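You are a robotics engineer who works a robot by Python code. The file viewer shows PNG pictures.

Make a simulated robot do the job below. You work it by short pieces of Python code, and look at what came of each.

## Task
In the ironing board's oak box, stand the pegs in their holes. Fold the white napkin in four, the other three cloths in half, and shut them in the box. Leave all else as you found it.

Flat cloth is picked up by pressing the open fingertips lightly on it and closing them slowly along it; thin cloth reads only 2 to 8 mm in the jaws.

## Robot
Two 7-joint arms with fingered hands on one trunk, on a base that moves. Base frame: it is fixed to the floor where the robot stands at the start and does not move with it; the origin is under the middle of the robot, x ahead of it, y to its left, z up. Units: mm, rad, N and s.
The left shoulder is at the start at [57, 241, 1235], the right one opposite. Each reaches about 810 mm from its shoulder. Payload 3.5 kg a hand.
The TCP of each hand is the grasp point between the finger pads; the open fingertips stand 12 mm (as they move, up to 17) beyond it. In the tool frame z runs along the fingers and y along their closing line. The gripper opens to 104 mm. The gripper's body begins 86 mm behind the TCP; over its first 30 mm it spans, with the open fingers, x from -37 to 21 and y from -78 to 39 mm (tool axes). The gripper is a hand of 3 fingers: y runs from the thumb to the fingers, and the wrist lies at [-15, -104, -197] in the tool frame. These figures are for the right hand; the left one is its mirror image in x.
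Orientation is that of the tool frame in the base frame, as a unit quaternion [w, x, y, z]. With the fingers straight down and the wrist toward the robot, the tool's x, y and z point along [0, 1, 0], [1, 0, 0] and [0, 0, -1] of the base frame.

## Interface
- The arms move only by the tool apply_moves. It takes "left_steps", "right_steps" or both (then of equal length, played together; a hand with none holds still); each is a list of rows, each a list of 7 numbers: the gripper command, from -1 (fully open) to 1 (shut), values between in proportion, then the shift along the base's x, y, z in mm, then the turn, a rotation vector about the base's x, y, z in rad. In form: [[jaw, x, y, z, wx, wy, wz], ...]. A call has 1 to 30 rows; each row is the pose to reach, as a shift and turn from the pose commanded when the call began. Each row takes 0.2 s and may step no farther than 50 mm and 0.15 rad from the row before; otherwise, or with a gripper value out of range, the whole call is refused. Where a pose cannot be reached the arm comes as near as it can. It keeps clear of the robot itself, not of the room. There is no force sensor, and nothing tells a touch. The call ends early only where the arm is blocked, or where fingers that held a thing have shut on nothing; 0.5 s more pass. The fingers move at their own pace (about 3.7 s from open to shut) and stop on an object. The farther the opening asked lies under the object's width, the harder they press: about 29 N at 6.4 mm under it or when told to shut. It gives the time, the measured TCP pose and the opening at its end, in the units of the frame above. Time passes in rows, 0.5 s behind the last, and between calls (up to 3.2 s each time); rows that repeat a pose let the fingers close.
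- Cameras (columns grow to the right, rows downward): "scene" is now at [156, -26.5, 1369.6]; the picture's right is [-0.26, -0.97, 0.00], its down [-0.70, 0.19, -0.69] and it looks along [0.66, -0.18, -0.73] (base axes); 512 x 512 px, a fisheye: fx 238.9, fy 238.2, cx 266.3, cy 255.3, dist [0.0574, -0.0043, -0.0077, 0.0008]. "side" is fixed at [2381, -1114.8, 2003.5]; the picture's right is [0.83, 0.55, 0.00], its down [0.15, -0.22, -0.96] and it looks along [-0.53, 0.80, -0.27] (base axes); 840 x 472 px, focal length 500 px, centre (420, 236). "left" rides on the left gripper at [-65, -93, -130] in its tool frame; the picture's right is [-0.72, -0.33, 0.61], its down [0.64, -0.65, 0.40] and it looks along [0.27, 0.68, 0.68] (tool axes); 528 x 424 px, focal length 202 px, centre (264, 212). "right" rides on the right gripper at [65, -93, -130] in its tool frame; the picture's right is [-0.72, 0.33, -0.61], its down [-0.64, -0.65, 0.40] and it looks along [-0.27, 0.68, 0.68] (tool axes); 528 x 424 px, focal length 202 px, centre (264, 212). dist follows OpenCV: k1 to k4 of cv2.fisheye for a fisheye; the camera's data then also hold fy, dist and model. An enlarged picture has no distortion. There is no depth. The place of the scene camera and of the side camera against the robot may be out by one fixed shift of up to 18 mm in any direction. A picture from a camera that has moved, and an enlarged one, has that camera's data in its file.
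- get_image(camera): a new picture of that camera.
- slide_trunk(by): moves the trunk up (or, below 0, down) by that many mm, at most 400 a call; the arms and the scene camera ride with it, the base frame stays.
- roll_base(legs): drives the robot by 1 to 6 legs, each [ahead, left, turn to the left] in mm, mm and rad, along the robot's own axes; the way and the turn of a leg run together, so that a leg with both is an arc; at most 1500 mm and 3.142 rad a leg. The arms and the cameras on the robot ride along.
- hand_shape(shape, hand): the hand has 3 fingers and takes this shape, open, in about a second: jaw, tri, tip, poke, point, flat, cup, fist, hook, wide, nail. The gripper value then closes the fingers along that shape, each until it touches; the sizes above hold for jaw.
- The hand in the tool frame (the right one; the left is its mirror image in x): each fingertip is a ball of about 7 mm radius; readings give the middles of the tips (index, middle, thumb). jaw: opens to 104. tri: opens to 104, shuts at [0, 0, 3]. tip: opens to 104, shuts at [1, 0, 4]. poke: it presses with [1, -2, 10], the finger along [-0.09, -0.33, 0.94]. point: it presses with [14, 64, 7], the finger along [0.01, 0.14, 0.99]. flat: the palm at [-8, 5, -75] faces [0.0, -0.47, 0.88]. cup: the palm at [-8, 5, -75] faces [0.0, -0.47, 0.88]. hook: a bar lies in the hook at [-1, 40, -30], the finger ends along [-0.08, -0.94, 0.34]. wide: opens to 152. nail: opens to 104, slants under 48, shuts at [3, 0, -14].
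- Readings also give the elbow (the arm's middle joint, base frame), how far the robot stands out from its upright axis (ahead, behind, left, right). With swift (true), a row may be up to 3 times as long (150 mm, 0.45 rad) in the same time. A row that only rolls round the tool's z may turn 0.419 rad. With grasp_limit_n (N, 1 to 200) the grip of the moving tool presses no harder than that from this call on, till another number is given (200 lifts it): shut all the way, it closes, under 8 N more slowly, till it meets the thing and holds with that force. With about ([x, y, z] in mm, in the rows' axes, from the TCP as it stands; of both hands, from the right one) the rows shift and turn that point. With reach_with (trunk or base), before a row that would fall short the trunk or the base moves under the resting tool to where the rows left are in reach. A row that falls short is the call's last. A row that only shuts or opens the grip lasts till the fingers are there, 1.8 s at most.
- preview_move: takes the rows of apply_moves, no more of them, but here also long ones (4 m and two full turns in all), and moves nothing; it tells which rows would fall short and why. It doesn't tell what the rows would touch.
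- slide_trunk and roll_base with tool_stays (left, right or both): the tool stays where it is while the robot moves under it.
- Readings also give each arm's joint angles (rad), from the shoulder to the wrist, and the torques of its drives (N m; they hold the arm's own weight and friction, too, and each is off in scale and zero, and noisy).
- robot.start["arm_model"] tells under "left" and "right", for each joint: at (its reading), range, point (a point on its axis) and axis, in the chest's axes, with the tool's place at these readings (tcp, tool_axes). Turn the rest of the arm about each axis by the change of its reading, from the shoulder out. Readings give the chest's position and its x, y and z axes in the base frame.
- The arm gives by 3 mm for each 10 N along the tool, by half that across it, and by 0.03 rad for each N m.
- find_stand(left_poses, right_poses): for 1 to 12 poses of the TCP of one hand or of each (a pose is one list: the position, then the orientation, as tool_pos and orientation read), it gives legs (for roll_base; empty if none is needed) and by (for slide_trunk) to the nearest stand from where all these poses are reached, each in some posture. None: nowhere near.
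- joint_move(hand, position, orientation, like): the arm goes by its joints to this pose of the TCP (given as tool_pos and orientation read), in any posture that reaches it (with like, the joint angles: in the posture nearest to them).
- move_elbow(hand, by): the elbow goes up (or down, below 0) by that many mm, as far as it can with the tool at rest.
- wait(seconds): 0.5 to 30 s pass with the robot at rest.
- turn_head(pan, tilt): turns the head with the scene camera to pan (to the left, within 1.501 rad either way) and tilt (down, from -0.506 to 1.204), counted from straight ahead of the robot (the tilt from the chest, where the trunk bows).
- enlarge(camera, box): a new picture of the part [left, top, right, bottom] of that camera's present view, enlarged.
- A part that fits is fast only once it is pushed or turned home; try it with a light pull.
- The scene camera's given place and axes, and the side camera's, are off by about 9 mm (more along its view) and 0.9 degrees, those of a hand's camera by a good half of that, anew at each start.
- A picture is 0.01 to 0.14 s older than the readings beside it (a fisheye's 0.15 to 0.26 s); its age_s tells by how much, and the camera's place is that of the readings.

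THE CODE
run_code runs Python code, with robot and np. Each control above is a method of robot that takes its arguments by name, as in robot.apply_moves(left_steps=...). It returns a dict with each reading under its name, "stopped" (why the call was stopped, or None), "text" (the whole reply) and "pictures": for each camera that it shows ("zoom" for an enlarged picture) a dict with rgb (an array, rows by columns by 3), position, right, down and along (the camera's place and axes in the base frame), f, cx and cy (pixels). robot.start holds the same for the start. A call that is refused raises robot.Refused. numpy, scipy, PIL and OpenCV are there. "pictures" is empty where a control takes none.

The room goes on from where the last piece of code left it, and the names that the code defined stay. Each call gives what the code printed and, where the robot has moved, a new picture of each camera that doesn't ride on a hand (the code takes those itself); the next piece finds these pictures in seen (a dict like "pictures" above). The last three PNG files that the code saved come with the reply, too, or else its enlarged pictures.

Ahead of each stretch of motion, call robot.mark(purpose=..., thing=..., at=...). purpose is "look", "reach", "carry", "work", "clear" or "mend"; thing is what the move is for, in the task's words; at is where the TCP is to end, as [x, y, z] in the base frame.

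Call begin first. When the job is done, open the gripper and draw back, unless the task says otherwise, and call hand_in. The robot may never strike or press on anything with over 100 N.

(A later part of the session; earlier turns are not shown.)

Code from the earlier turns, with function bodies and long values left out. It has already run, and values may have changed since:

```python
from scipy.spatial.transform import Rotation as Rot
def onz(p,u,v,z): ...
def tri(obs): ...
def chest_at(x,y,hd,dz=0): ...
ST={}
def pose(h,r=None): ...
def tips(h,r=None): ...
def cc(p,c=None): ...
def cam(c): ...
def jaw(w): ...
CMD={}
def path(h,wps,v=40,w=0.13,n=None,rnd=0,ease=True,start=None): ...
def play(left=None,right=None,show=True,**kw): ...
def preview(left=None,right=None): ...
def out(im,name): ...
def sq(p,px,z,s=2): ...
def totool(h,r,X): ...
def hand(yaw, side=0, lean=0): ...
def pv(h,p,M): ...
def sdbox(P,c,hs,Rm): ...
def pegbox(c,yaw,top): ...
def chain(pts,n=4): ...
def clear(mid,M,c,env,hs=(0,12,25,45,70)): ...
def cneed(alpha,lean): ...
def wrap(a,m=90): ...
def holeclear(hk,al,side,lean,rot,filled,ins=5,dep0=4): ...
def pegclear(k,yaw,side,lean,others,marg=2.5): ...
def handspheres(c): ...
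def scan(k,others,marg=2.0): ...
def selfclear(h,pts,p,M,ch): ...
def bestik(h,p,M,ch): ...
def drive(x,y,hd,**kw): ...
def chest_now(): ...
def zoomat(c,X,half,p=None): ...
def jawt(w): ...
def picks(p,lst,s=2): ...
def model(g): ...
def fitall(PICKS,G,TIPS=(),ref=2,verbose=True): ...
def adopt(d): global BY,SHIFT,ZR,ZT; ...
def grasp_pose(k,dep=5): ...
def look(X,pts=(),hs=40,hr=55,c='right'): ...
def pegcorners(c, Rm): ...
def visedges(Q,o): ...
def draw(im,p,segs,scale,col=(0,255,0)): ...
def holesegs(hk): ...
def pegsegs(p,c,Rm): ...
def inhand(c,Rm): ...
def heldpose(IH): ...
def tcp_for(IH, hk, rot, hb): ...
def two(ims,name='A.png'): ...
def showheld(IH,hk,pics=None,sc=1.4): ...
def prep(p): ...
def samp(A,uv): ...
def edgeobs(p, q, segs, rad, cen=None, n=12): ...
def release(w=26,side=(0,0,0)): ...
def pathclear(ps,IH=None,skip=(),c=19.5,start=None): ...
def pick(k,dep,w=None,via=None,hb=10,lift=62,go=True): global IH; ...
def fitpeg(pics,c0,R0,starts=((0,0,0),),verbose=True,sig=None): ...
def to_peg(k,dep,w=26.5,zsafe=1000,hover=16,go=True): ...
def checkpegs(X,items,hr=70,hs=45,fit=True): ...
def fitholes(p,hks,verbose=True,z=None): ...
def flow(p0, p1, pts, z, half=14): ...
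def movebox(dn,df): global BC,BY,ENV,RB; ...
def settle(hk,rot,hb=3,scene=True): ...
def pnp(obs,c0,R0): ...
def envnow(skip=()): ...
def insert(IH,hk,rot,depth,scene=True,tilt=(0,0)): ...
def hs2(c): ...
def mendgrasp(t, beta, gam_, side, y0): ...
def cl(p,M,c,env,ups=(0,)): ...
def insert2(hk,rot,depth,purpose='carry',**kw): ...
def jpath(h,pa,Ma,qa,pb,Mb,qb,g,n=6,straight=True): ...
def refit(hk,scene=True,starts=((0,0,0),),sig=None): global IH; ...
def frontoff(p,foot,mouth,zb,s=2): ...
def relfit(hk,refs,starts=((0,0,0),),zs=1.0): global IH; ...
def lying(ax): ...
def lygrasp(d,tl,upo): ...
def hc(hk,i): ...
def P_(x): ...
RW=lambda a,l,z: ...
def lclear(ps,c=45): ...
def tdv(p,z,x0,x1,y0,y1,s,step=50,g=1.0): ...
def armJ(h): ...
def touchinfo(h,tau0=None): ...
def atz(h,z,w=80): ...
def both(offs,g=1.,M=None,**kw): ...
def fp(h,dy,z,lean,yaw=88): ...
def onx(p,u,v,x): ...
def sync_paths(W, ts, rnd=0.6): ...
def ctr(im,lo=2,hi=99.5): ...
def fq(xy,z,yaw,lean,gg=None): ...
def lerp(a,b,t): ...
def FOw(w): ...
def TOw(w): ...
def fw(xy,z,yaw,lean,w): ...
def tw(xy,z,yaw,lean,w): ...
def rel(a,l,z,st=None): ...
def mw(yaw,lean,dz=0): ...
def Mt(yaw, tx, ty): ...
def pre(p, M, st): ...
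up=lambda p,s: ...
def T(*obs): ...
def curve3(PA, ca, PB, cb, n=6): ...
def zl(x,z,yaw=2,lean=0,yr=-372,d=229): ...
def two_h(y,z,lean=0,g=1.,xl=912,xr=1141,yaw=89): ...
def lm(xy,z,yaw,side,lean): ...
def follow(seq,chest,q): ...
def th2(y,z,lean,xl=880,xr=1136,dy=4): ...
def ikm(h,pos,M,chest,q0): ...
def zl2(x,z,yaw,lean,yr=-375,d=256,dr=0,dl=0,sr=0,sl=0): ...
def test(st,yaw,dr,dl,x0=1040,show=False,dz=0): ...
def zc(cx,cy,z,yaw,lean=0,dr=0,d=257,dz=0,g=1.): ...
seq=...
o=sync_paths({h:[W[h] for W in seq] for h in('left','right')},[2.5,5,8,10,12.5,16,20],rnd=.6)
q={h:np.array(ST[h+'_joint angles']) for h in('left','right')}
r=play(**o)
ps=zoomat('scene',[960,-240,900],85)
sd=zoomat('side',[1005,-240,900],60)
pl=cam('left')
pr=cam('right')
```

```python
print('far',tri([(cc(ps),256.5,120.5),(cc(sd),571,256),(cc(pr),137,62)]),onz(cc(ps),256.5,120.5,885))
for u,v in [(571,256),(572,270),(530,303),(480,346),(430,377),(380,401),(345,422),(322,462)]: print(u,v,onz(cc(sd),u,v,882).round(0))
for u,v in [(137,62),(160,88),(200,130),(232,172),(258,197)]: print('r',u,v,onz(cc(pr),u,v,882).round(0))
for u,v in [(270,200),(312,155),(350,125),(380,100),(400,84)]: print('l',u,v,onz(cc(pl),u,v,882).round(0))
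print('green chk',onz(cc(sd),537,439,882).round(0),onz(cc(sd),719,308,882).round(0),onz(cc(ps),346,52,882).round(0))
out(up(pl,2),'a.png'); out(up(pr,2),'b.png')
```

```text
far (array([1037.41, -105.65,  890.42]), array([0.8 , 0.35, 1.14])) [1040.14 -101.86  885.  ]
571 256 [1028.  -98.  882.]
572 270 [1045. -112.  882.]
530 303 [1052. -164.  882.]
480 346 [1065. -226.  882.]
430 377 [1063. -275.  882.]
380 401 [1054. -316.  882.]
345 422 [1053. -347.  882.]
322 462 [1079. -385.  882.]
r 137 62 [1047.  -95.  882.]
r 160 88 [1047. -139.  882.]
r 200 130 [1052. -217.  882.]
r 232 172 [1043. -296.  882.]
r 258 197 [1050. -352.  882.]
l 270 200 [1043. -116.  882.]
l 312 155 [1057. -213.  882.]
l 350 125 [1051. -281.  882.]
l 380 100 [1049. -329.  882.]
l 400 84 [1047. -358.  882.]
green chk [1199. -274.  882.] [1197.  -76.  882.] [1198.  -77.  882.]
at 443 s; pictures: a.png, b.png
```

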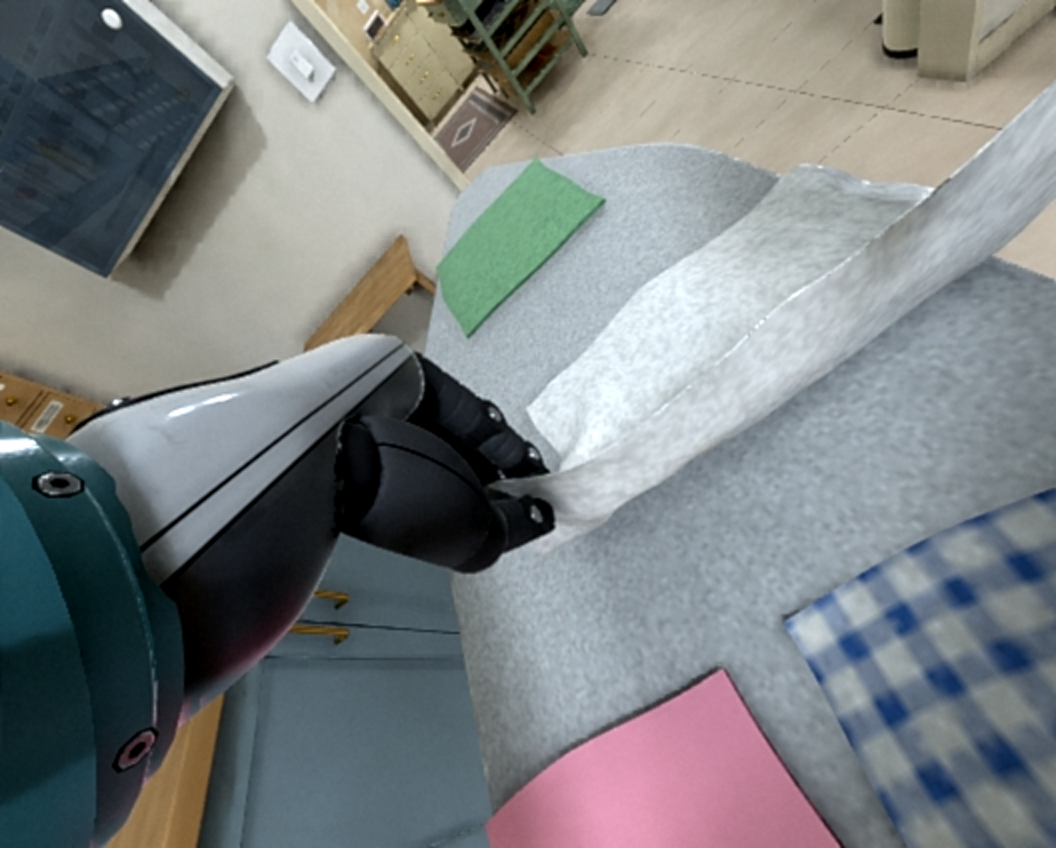

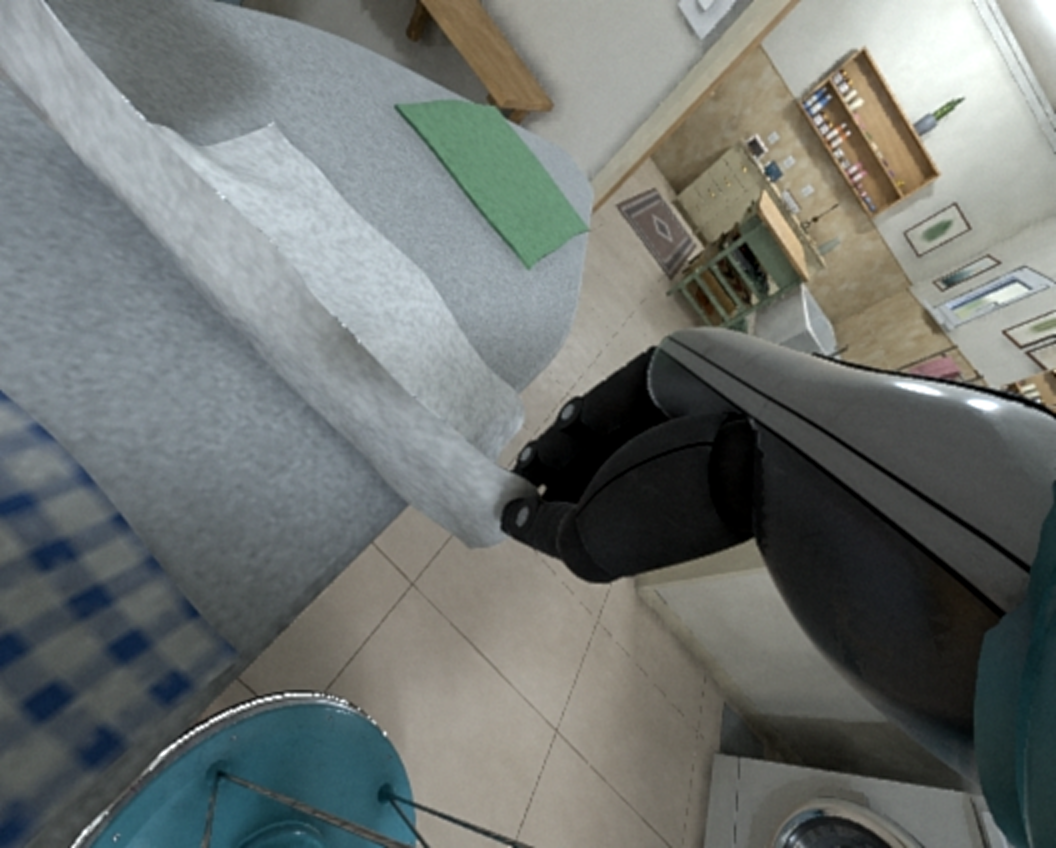

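```python
def lr(xl,xr,z,lean,dr=6,yl=-118,yr=-375,g=1.,zr=None):
    return {'left':[np.array([xl,yl,z],float),hand(1,0,lean),g],'right':[np.array([xr,yr,zr or z],float),hand(1+dr,0,lean),g]}
seq=[lr(930,937,978,-8,8),lr(975,985,964,-20,7,-117),lr(1007,1020,934,-31,5,-116.5),lr(1022,1036,906,-36,4,-116,-374)]
o=sync_paths({h:[W[h] for W in seq] for h in('left','right')},[3,6,9,12],rnd=.7)
r=preview(**o)
q={h:np.array(ST[h+'_joint angles']) for h in('left','right')}; follow(seq+[lr(1048,1062,925,-30,4,-116,-374)],chest_now(),q)
```

```text
left hand would fall short: row 11, 12 (row 11: the arm is stretched; short by 6.0 mm and 0.017 rad; the last pose is in reach with the trunk moved by -150.0 mm; with reach_with the robot looks for a place from which the rows are in reach)
left fingertips at the last pose, as now bent (base frame): [[1024.0, -124.0, 900.0], [1024.0, -106.0, 903.0], [1018.0, -116.0, 908.0]]
right fingertips at the last pose, as now bent (base frame): [[1037.0, -367.0, 900.0], [1038.0, -385.0, 902.0], [1032.0, -374.0, 908.0]]
 l [ 1.34  0.9  -1.25  1.65  1.37 -1.14  0.01] e0/0.00 elb [ 576. -135. 1174.] r [ 1.62 -0.03 -1.68  1.86  1.16 -1.88  2.42] e0/0.00 elb [1090. -566. 1213.]
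 l [ 1.44  0.6  -1.33  1.28  1.37 -1.32 -0.06] e0/0.00 elb [ 668. -151. 1179.] r [ 1.56  0.18 -1.61  1.8   1.21 -1.71  2.2 ] e0/0.00 elb [1131. -613. 1199.]
 l [ 1.47  0.26 -1.39  0.73  1.37 -1.41 -0.25] e0/0.00 elb [ 758. -200. 1179.] r [ 1.47  0.29 -1.57  1.65  1.28 -1.57  1.99] e0/0.00 elb [1147. -644. 1175.]
 l [ 1.48 -0.03 -1.43  0.2   1.39 -1.36 -0.48] e5/0.03 elb [ 816. -263. 1179.] r [ 1.41  0.32 -1.57  1.54  1.31 -1.49  1.87] e0/0.00 elb [1148. -653. 1157.]
 l [ 1.51 -0.03 -1.36  0.2   1.39 -1.31 -0.49] e5/0.03 elb [ 818. -263. 1190.] r [ 1.47  0.33 -1.58  1.57  1.26 -1.53  1.89] e0/0.00 elb [1153. -655. 1174.]
at 443 s; pictures: scene, side
```

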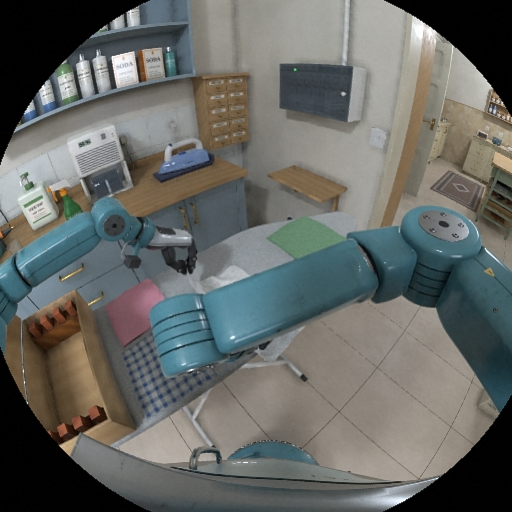

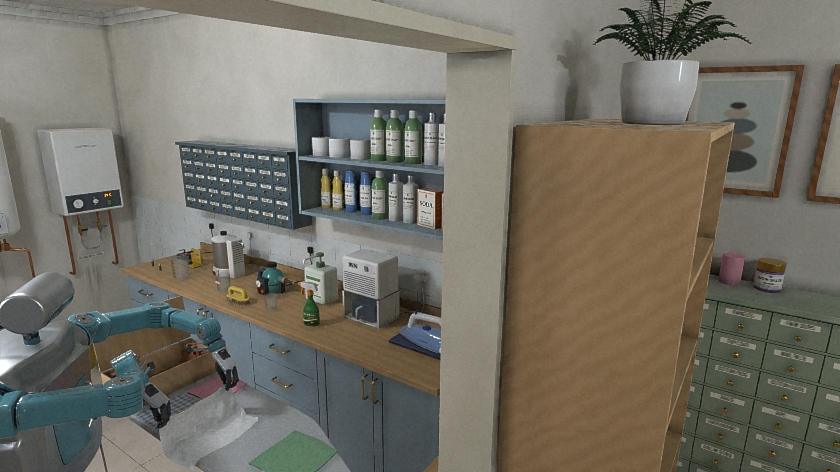

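```python
def lr(xl,xr,z,lean,dr=6,yl=-118,yr=-375,g=1.,ll=None,sl=0):
    return {'left':[np.array([xl,yl,z],float),hand(1,sl,lean if ll is None else ll),g],'right':[np.array([xr,yr,z],float),hand(1+dr,0,lean),g]}
seq=[lr(930,937,978,-8,8),lr(975,985,964,-20,7,-117,ll=-18,sl=3),lr(1007,1020,934,-31,5,-116.5,ll=-26,sl=6),lr(1022,1036,905,-36,4,-116,-374,ll=-30,sl=8)]
o=sync_paths({h:[W[h] for W in seq] for h in('left','right')},[3,6,9,12],rnd=.7)
r=preview(**o)
if 'every row' in r['text']:
    robot.mark(purpose='work',thing='white napkin',at=[1036.,-374.,905.])
    r=play(**o)
    ps=zoomat('scene',[990,-240,890],70); out(up(ps,2),'c.png')
    sd=zoomat('side',[1005,-240,900],50); out(up(sd,1),'b.png')
    pl=cam('left'); pr=cam('right'); two([up(pl,1),up(pr,1)],'a.png')
```

```text
every row is in reach
left fingertips at the last pose, as now bent (base frame): [[1025.0, -123.0, 898.0], [1024.0, -106.0, 903.0], [1018.0, -116.0, 907.0]]
right fingertips at the last pose, as now bent (base frame): [[1037.0, -367.0, 899.0], [1038.0, -385.0, 901.0], [1032.0, -374.0, 907.0]]
t 446.0 left [1021.2 -117.1  905.6] err [-0.8 -1.1  0.6] [-0.1 -0.2 -0.2] w 1.2 q [1.433, 0.236, -1.44, 0.794, 1.232, -1.312, -0.141] elb [761.0, -207.0, 1166.0] chest [715.3, -625.4, 1236.5]
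t 446.0 right [1036.  -374.3  905. ] err [ 0.  -0.3  0. ] [ 0.2 -0.3 -0. ] w 2.3 q [1.431, 0.318, -1.599, 1.545, 1.319, -1.468, 1.885] elb [1149.0, -653.1, 1163.0] chest [715.3, -625.4, 1236.5]
at 446 s; pictures: scene, side, c.png, b.png, a.png
```

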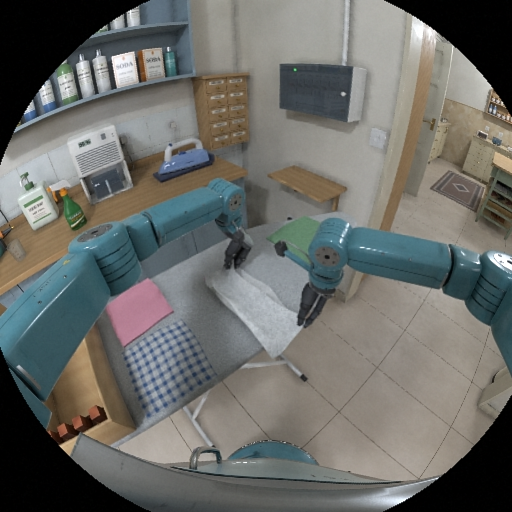

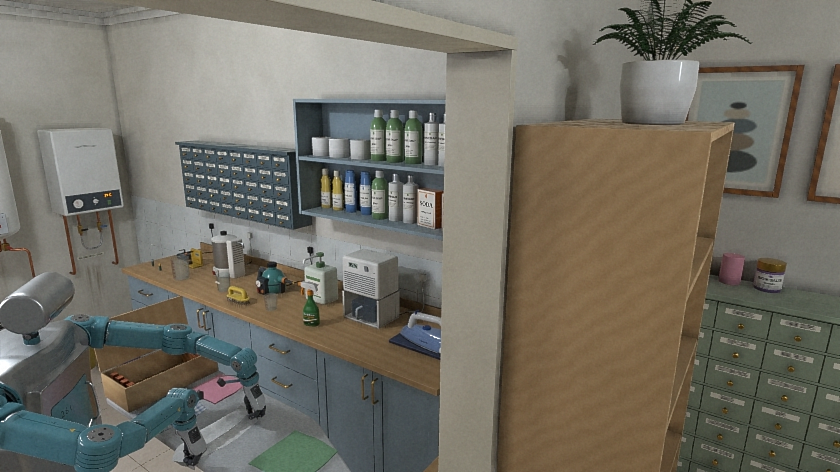

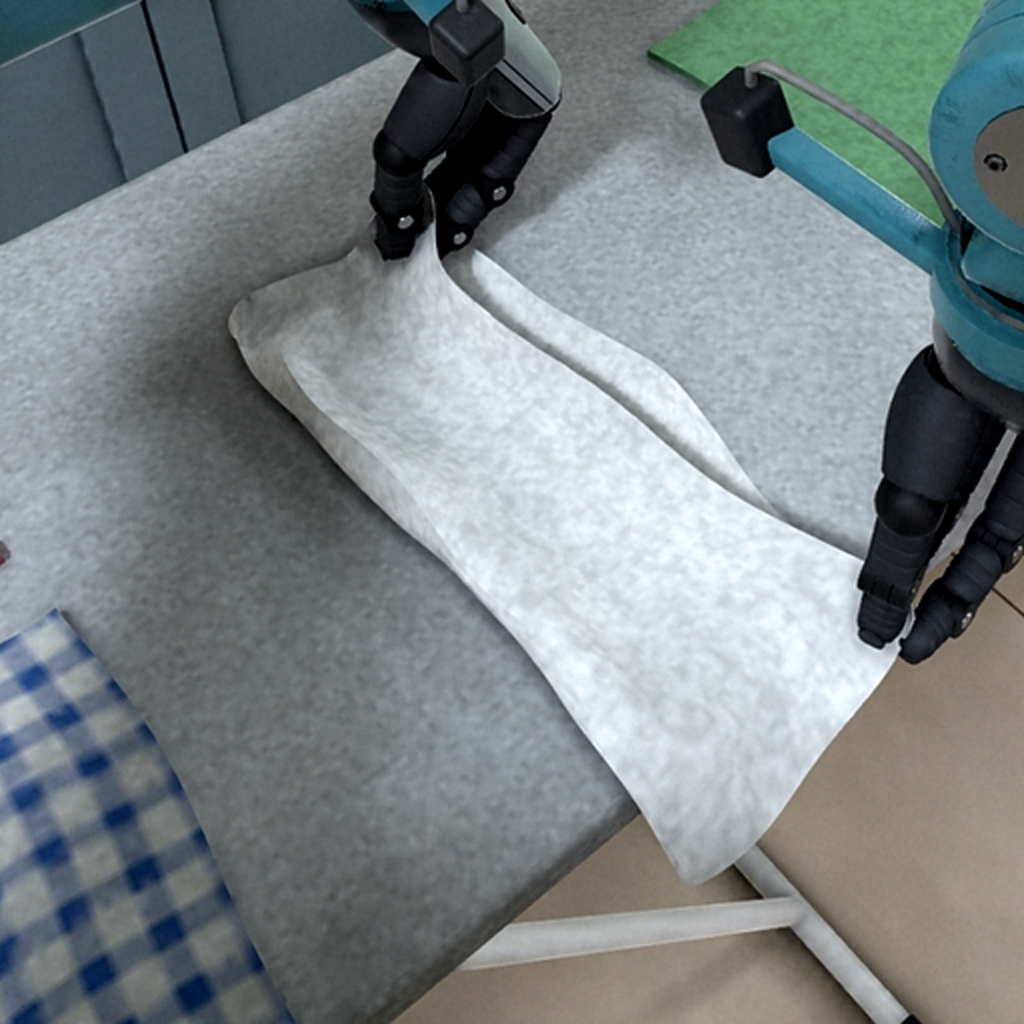

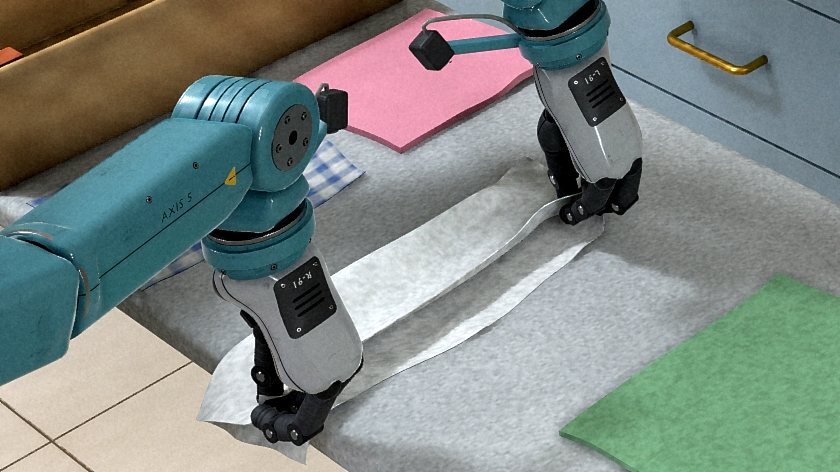

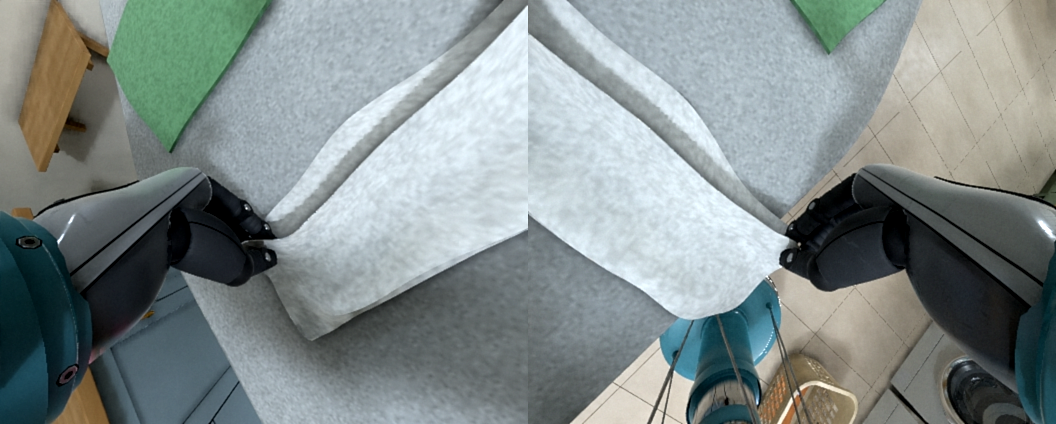

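```python
ca=np.array([(440,265),(470,305),(530,345),(600,390),(680,455),(760,510),(850,555)])/2
cb=[(580,195),(545,205),(520,228),(490,258),(440,290),(400,318),(362,343)]
print(curve3(cc(ps),ca,cc(sd),cb))
cr=[(0,37),(52,80),(110,122),(170,180),(220,213),(255,235)]
print(curve3(cc(ps),ca,cc(pr),cr))
for u,v in [(480,250),(560,310),(660,365),(720,440),(775,510)]: print('bot',onz(cc(ps),u/2,v/2,882).round(0))
for u,v in [(230,325),(330,455),(440,560),(540,665),(635,805),(690,880)]: print('fold',onz(cc(ps),u/2,v/2,890).round(0))
print('near fold end',tri([(cc(ps),345,441),(cc(sd),196,419)]))
```

```text
[[1019.9 -147.2  909.7    0.2]
 [1018.9 -167.4  903.     0.3]
 [1025.  -197.8  899.7    0.3]
 [1028.9 -236.   902.4    0.5]
 [1031.2 -278.1  901.4    0. ]
 [1036.2 -311.9  903.2    7.3]
 [1048.6 -333.5  909.2   36. ]]
[[1018.9 -156.1  903.9   21.3]
 [1018.8 -168.   902.4    1.4]
 [1021.6 -202.9  906.6    0.1]
 [1026.8 -238.3  906.7    0.3]
 [1026.5 -283.2  910.6    0. ]
 [1032.8 -318.   907.4    0.3]
 [1040.3 -353.1  910.9    0.1]]
bot [1052. -129.  882.]
bot [1055. -179.  882.]
bot [1065. -229.  882.]
bot [1057. -273.  882.]
bot [1050. -310.  882.]
fold [946. -99. 890.]
fold [ 940. -182.  890.]
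fold [ 943. -247.  890.]
fold [ 943. -303.  890.]
fold [ 935. -361.  890.]
fold [ 932. -390.  890.]
near fold end (array([ 942.66, -378.62,  848.98]), array([1.01, 1.01]))
at 446 s; pictures: none, as the robot has not moved
```

```python
seq=[lr(1034,1047,902,-36,4,-115,-374,ll=-30,sl=8)]
o=sync_paths({h:[W[h] for W in seq] for h in('left','right')},[3],rnd=0)
r=play(**o,show=False)
robot.mark(purpose='clear',thing='white napkin',at=[1085.,-380.,960.])
seq=[lr(1035,1048,906,-36,4,-115,-374,jaw(14),ll=-30,sl=8),lr(1037,1050,910,-36,4,-115,-374,jaw(26),ll=-30,sl=8),lr(1058,1072,922,-30,6,-117,-375,jaw(30),ll=-22,sl=10),lr(1066,1085,965,-15,14,-135,-380,jaw(34),ll=-8,sl=10)]
o=sync_paths({h:[W[h] for W in seq] for h in('left','right')},[3,5,8,12],rnd=.3)
r=preview(**o)
if 'every row' in r['text']:
    r=play(**o)
    ps=zoomat('scene',[990,-240,890],70); out(up(ps,2),'c.png')
    sd=zoomat('side',[1005,-240,900],50); out(up(sd,1),'b.png')
    pl=cam('left'); pr=cam('right'); two([up(pl,1),up(pr,1)],'a.png')
```

```text
every row is in reach
left fingertips at the last pose, as now bent (base frame): [[1071.0, -142.0, 960.0], [1069.0, -125.0, 965.0], [1062.0, -135.0, 965.0]]
right fingertips at the last pose, as now bent (base frame): [[1088.0, -372.0, 960.0], [1091.0, -390.0, 962.0], [1081.0, -380.0, 965.0]]
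t 449.8 left [1066.1 -135.6  966.2] err [ 0.1 -0.6  1.2] [ 0.3 -0.1  0.1] w 32.9 q [1.459, 0.447, -1.398, 1.258, 1.138, -1.093, 0.094] elb [710.0, -169.0, 1177.0] chest [715.5, -625.2, 1235.5]
t 449.8 right [1085.  -380.5  965.4] err [ 0.  -0.5  0.4] [ 0.2 -0.4 -0. ] w 34.0 q [1.623, 0.361, -1.674, 1.758, 1.127, -1.578, 1.885] elb [1161.0, -659.0, 1215.0] chest [715.5, -625.2, 1235.5]
at 450 s; pictures: scene, side, c.png, b.png, a.png
```

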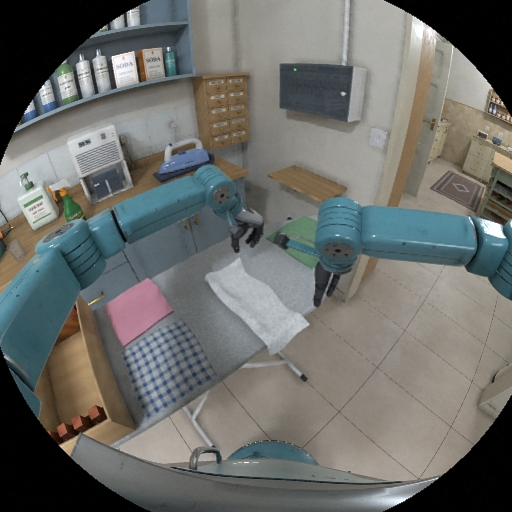

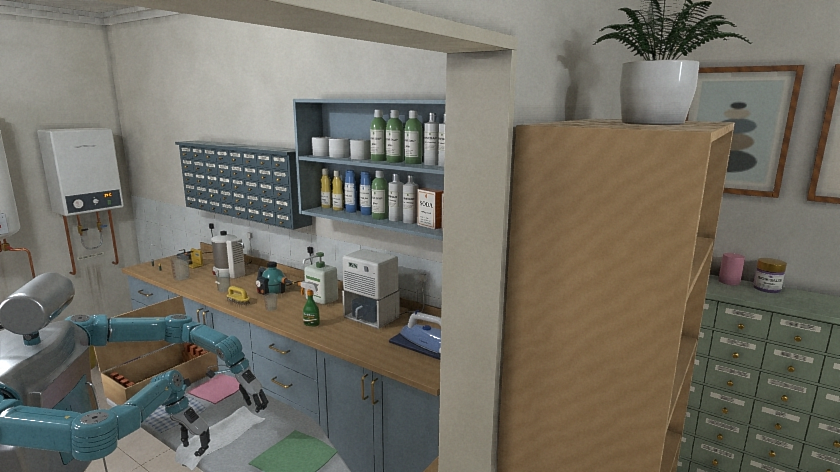

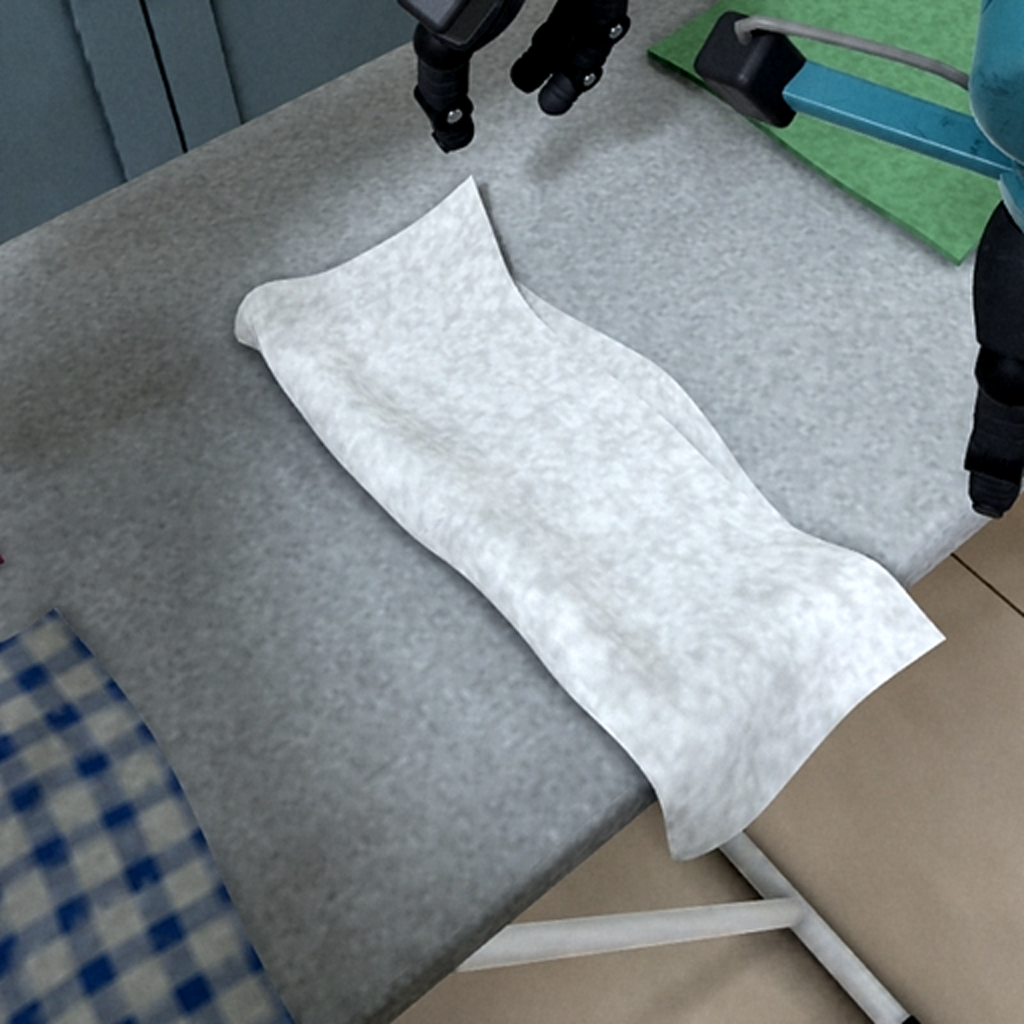

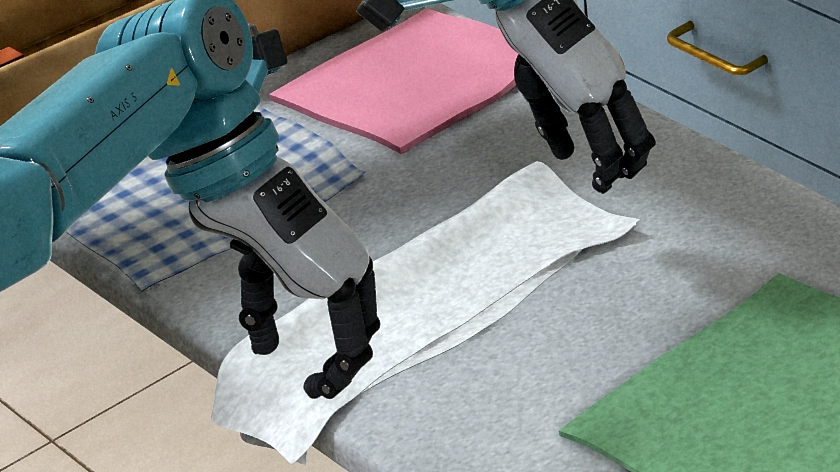

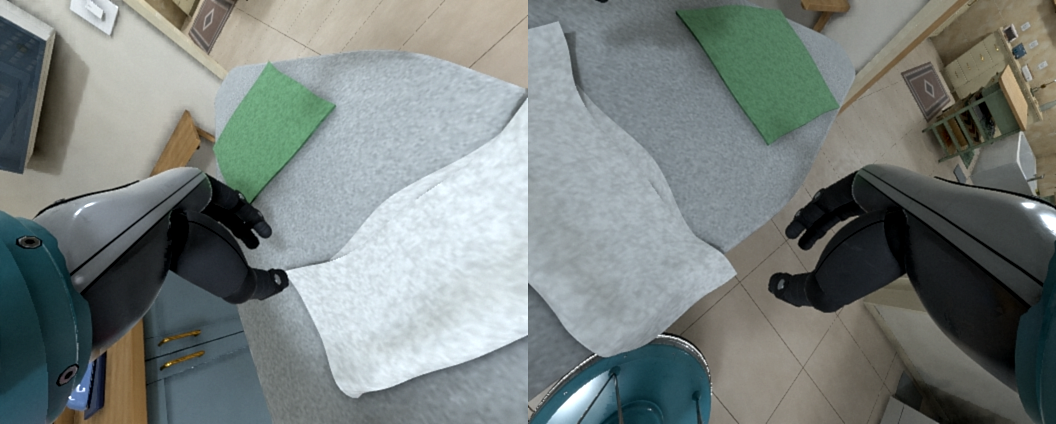

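```python
print('top far',tri([(cc(ps),236,88.5),(cc(sd),639,220)]))
print('top near',tri([(cc(ps),472,319),(cc(sd),291,463),(cc(pr),209,275)]))
print('fold near',tri([(cc(ps),340,430),(cc(sd),212,420)]))
print('fold far',tri([(cc(ps),124,147),(cc(sd),537,162)]))
print(curve3(cc(ps),np.array([(720,845),(770,805),(820,745),(870,690),(910,660)])/2,cc(sd),[(212,420),(240,432),(265,438),(291,463)]))
def Q(p,M):
    q=Rot.from_matrix(M).as_quat(); return [float(x) for x in p]+[float(q[3]),float(q[0]),float(q[1]),float(q[2])]
P=[tw([1005,-410],835,89,60,55)[:2],tw([1005,-373],835,89,60,55)[:2],[np.array([1005,-260,1015]),hand(89,0,5)],[np.array([1005,-112,908]),hand(89,0,-28)]]
r=robot.find_stand(right_poses=[Q(*p) for p in P]); print(r['text'])
qq0=np.array([0.887,0.546,-1.925,1.796,-1.051,-1.693,2.016]); res=[]
for x in (700,760,820,880):
  for y in (-690,-730,-770):
    for hd in (60,75,90,105):
        ch=chest_at(x,y,np.radians(hd)); q=qq0.copy(); m=9;E=0;qs=[]
        for p,M in P:
            q,e,mg=ikm('right',p,M,ch,q); m=min(m,mg);E=max(E,e);qs.append(q)
        res.append((round(float(m),2),round(float(E),1),x,y,hd,qs[0].round(2),qs[-1].round(2)))
for r_ in sorted([r for r in res if r[1]<3],key=lambda r:-r[0])[:10]: print(r_)
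```

```text
top far (array([1071.49,  -98.68,  892.65]), array([0.34, 0.34]))
top near (array([1060.75, -383.09,  870.47]), array([0.65, 0.68, 1.15]))
fold near (array([ 946.72, -369.74,  844.13]), array([1.22, 1.22]))
fold far (array([ 957.08, -100.39,  901.5 ]), array([0.1, 0.1]))
[[ 957.8 -376.4  852.5    0. ]
 [ 976.6 -380.6  860.8    0.1]
 [1003.  -378.3  863.5    0. ]
 [1028.6 -377.5  867.8    0. ]
 [1049.5 -378.1  863.8    0. ]]
legs: [[75.0, 75.0, 0.0], [0.0, 0.0, 0.262]]
by: -100.0
(0.29, 0.4, 880, -730, 90, array([ 0.3 ,  0.63, -1.63,  1.93, -1.51, -1.62,  1.85]), array([ 1.41,  0.02, -1.17,  0.43,  1.05, -1.34,  0.41]))
(0.26, 0.0, 700, -730, 90, array([ 0.3 ,  1.13, -1.63,  1.96, -1.53, -1.59,  2.31]), array([ 1.36,  0.35, -1.01,  0.51,  1.02, -1.37,  0.11]))
(0.24, 0.0, 820, -730, 90, array([ 0.25,  0.82, -1.57,  1.98, -1.54, -1.58,  1.98]), array([ 1.37,  0.19, -1.12,  0.59,  1.02, -1.38,  0.37]))
(0.23, 0.0, 760, -730, 90, array([ 0.27,  0.99, -1.59,  1.99, -1.53, -1.58,  2.13]), array([ 1.34,  0.29, -1.03,  0.61,  0.99, -1.4 ,  0.26]))
(0.22, 0.1, 700, -770, 105, array([-0.17,  1.19, -1.22,  1.95, -1.51, -1.72,  2.39]), array([ 1.15,  0.7 , -0.67,  0.76,  0.89, -1.47,  0.15]))
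(0.19, 0.1, 880, -770, 105, array([-0.03,  0.71, -1.23,  1.96, -1.59, -1.6 ,  1.88]), array([ 1.23,  0.42, -0.85,  0.81,  0.85, -1.5 ,  0.5 ]))
(0.16, 0.1, 760, -770, 105, array([-0.16,  1.04, -1.17,  2.  , -1.55, -1.65,  2.2 ]), array([ 1.15,  0.62, -0.7 ,  0.85,  0.86, -1.51,  0.29]))
(0.15, 0.0, 820, -770, 105, array([-0.01,  0.9 , -1.3 ,  2.  , -1.54, -1.68,  2.03]), array([ 1.19,  0.54, -0.8 ,  0.87,  0.87, -1.51,  0.41]))
(0.11, 0.1, 700, -690, 90, array([ 0.09,  1.14, -1.5 ,  1.98, -1.64, -1.61,  2.31]), array([ 1.18,  0.54, -0.89,  1.  ,  0.95, -1.51,  0.31]))
(0.1, 0.1, 880, -690, 90, array([ 0.12,  0.64, -1.55,  1.94, -1.66, -1.59,  1.84]), array([ 1.19,  0.18, -0.91,  0.97,  0.77, -1.58,  0.58]))
at 450 s; pictures: scene, side
```

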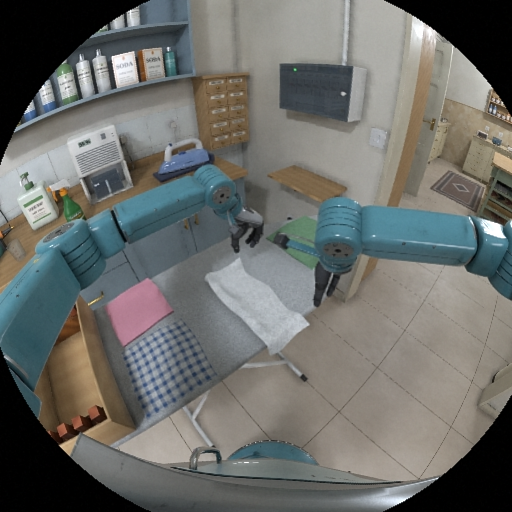

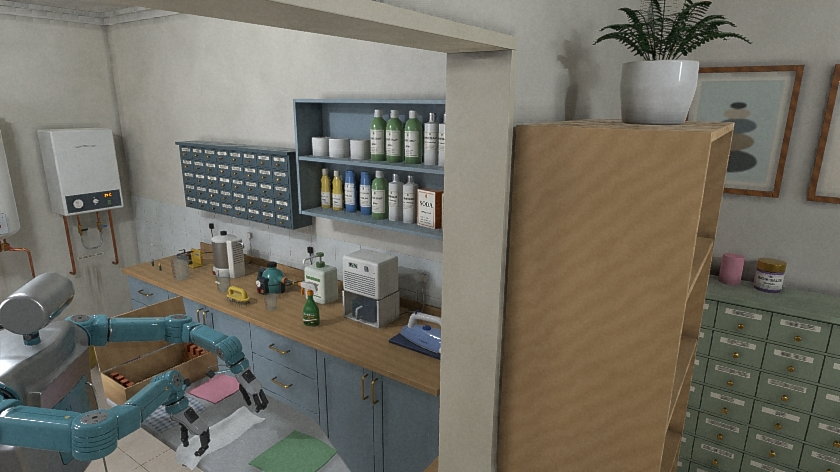

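```python
ST2=(790,-742,np.radians(90))
pp=pre(*tw([1005,-440],872,89,56,50)[:2],ST2); print(pp[0])
Lw=[fw([1022,-122],925,8,-16,10),fw([1006,-119],895,8,-18,8),fw([1004,-119],888,8,-18,8),fw([985,-119],888,8,-18,8),fw([984,-119],900,8,-18,8),fw([975,-125],960,14,-10,8)]
R0=CMD['right']; 
oR=path('right',[[np.array([1090,-470,965.]),hand(28,0,15),jaw(42)],[pp[0],pp[1],jaw(50)]],n=17,rnd=1.)
oL=sync_paths({'left':Lw},[3,6,8,12,14,17],rnd=.3)['left']
r=preview(left=oL,right=oR)
if 'every row' in r['text']:
    robot.mark(purpose='work',thing='white napkin',at=[float(v) for v in Lw[3][0]])
    r=play(left=oL,right=oR)
    ps=zoomat('scene',[990,-240,890],70); out(up(ps,2),'c.png')
    sd=zoomat('side',[1005,-240,900],50); out(up(sd,1),'b.png')
```

```text
[1071.09 -603.2   900.73]
every row is in reach
left fingertips at the last pose, as now bent (base frame): [[987.0, -129.0, 959.0], [983.0, -113.0, 959.0], [941.0, -134.0, 968.0]]
right fingertips at the last pose, as now bent (base frame): [[1079.0, -589.0, 918.0], [1090.0, -601.0, 919.0], [1063.0, -612.0, 879.0]]
t 456.3 left [ 964.2 -128.3  966.4] err [-0.42 -0.71  0.25] [ 0.1 -0.3  0.2] w 6.7 q [1.382, 0.778, -1.328, 1.604, 1.206, -1.161, 0.351] elb [613.0, -138.1, 1173.0] chest [715.3, -625.4, 1236.5]
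t 456.3 right [1071.5 -603.7  901.2] err [ 0.41 -0.5   0.47] [ 0.  -0.2  0. ] w 48.3 q [-0.077, 0.977, -1.213, 2.208, -1.578, -1.381, 1.93] elb [1027.0, -985.0, 1045.0] chest [715.3, -625.4, 1236.5]
at 456 s; pictures: scene, side, c.png, b.png
```

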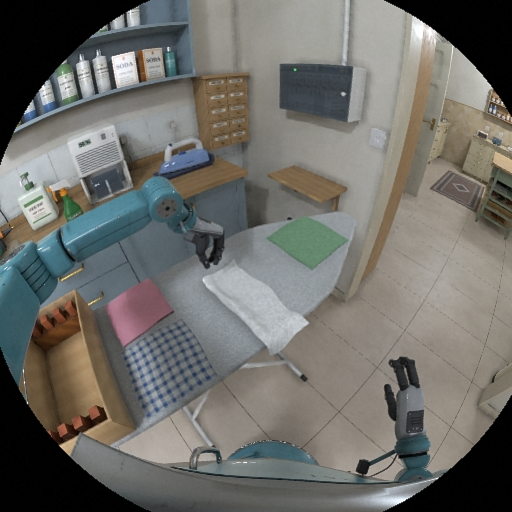

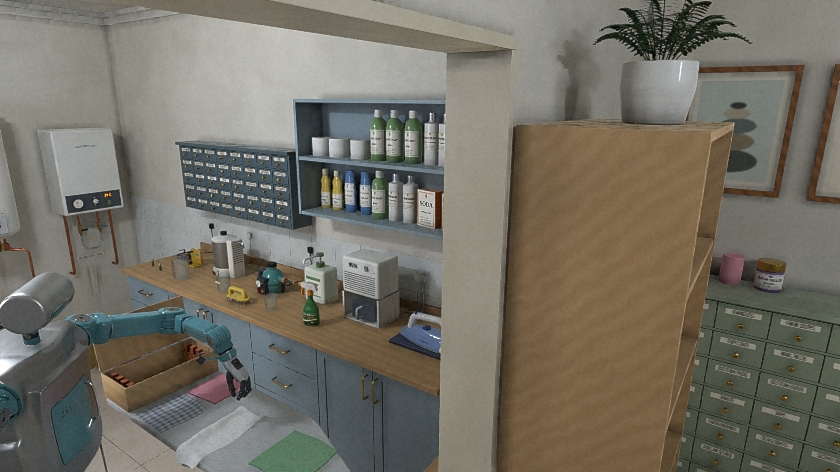

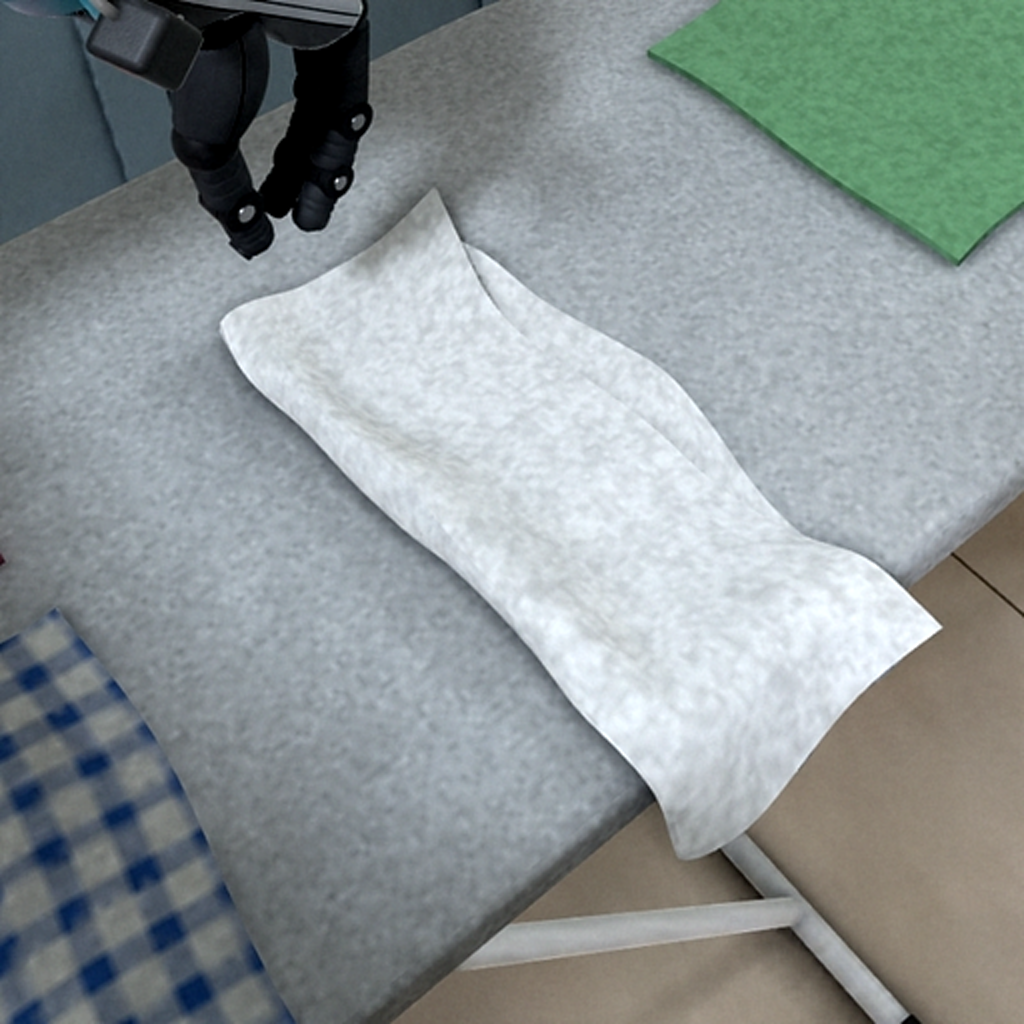

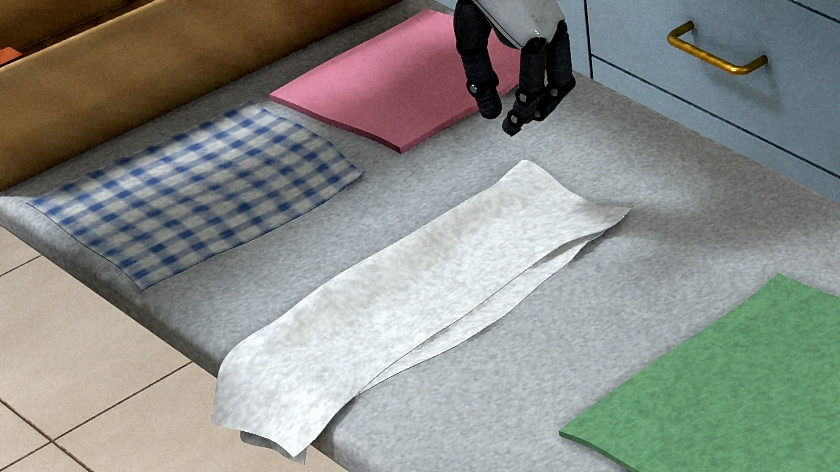

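```python
hd=np.degrees(ST['robot x, y, heading'][2])
robot.mark(purpose='clear',thing='white napkin',at=[float(v) for v in rel(500,300,1265)])
ps_=path('left',[[np.array([945,-120,1080.]),hand(26,0,0),jaw(20)],[rel(500,300,1265),hand(hd,0,12),jaw(30)]],v=45,rnd=1)
r=preview(left=ps_)
if 'every row' in r['text']:
    r=play(left=ps_)
    robot.mark(purpose='reach',thing='white napkin',at=[1005.,-423.,897.])
    r=drive(*ST2)
    pr=cam('right'); out(up(pr,2),'a.png'); print(tips('right'))
    ps=zoomat('scene',[1000,-270,890],65); out(up(ps,2),'c.png')
```

```text
every row is in reach
left fingertips at the last pose, as now bent (base frame): [[879.0, -94.0, 1264.0], [868.0, -81.0, 1264.0], [858.0, -105.0, 1260.0]]
t 458.7 left [ 866.1  -97.3 1265.6] err [-0.62 -0.97  0.6 ] [-0.1 -0.2  0.1] w 28.1 q [1.855, 1.075, -1.047, 1.97, 1.257, -1.604, 0.812] elb [524.0, -136.0, 1276.0] chest [715.8, -625.0, 1234.4]
t 461.4 stopped None base [788.0, -736.8, 1.567]
  left [494.9, -236.5, 1265.7] [0.002, 0.004, 0.994, 0.105] w 28.1 q [1.855, 1.072, -1.047, 1.967, 1.257, -1.604, 0.81] elb [295.0, -517.0, 1276.0]
  right [1008.4, -422.9, 901.4] [0.006, 0.01, 0.882, 0.472] w 48.3 q [-0.079, 0.981, -1.213, 2.218, -1.578, -1.382, 1.925] elb [1263.0, -710.0, 1043.0]
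[[1002.27 -401.64  923.5 ]
 [1020.66 -401.93  926.07]
 [1009.27 -438.71  872.5 ]]
at 461 s; pictures: scene, side, a.png, c.png
```

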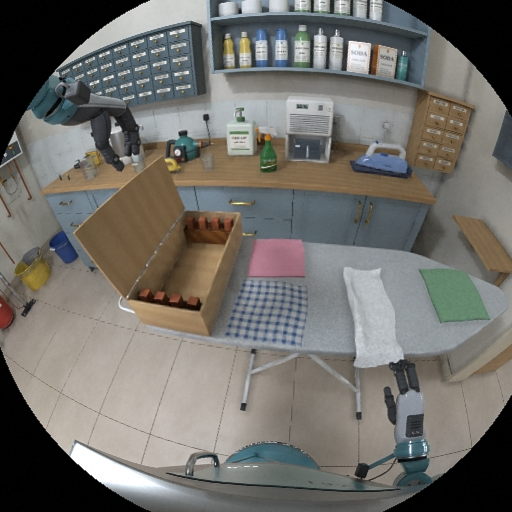

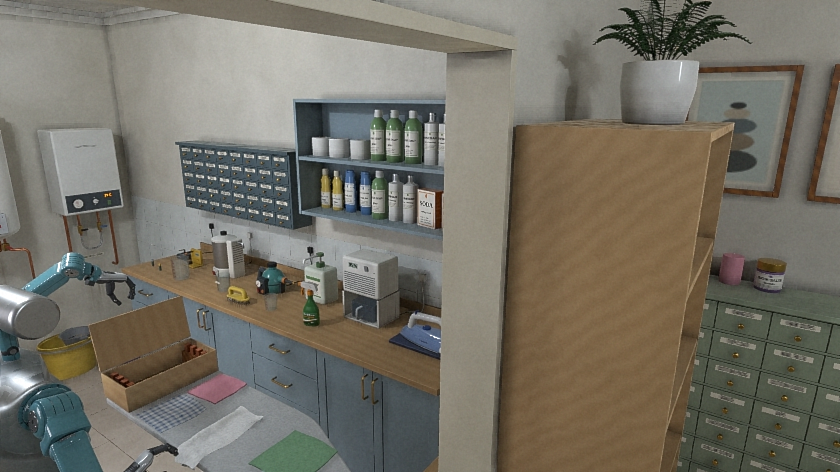

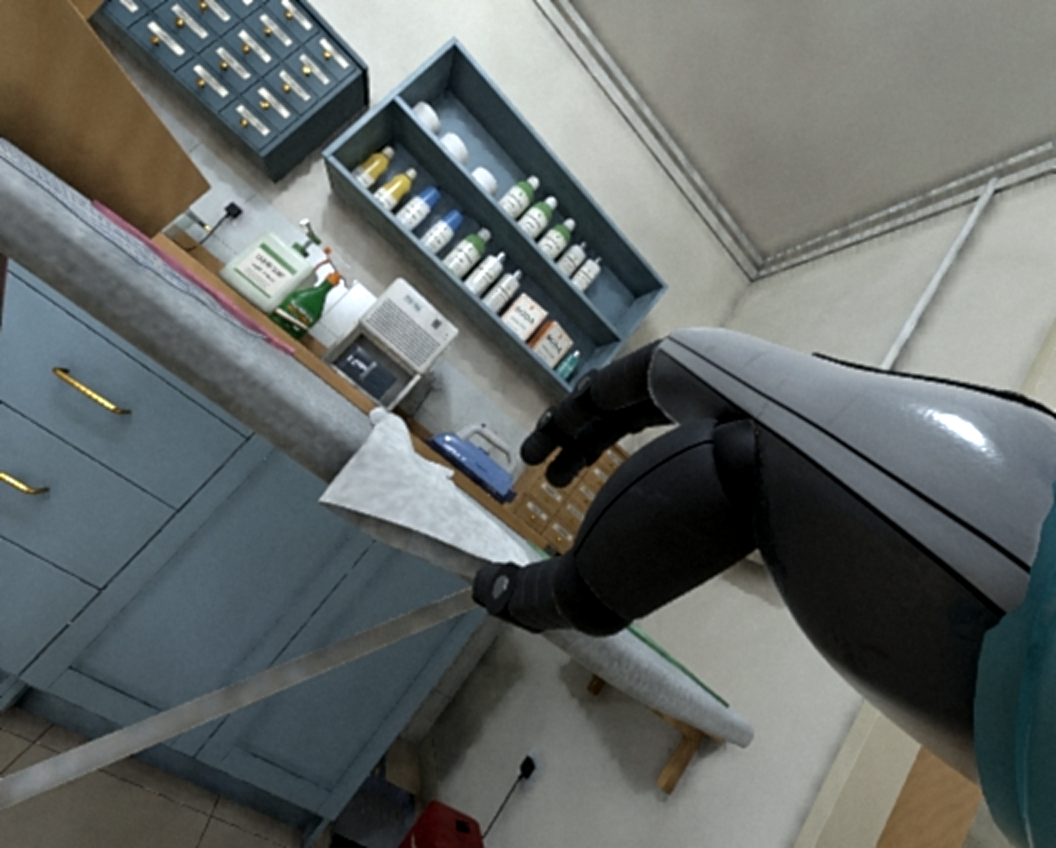

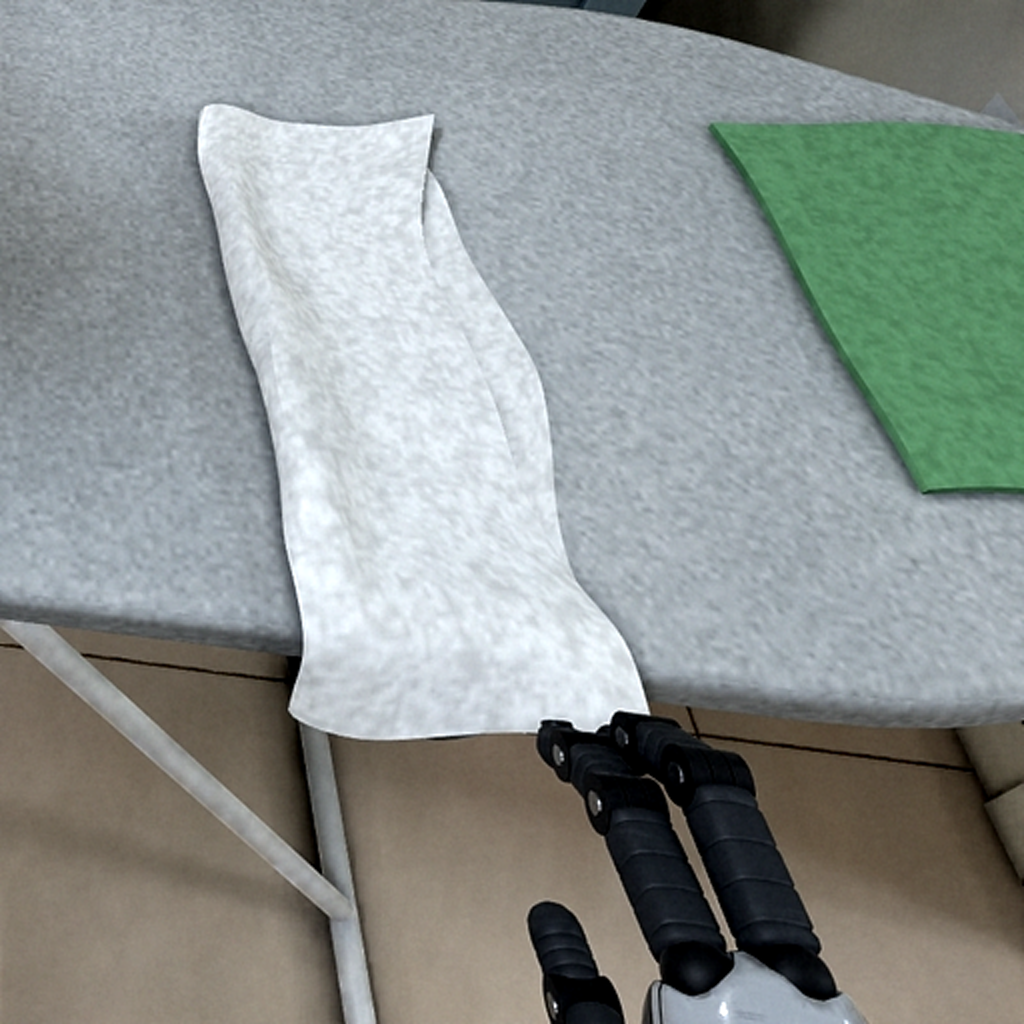

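```python
zr=zoomat('right',[990,-375,860],55); out(up(zr,2),'a.png')
sd=zoomat('side',[1000,-375,868],16); out(up(sd,1),'b.png')
```

```text
at 461 s; pictures: a.png, b.png
```

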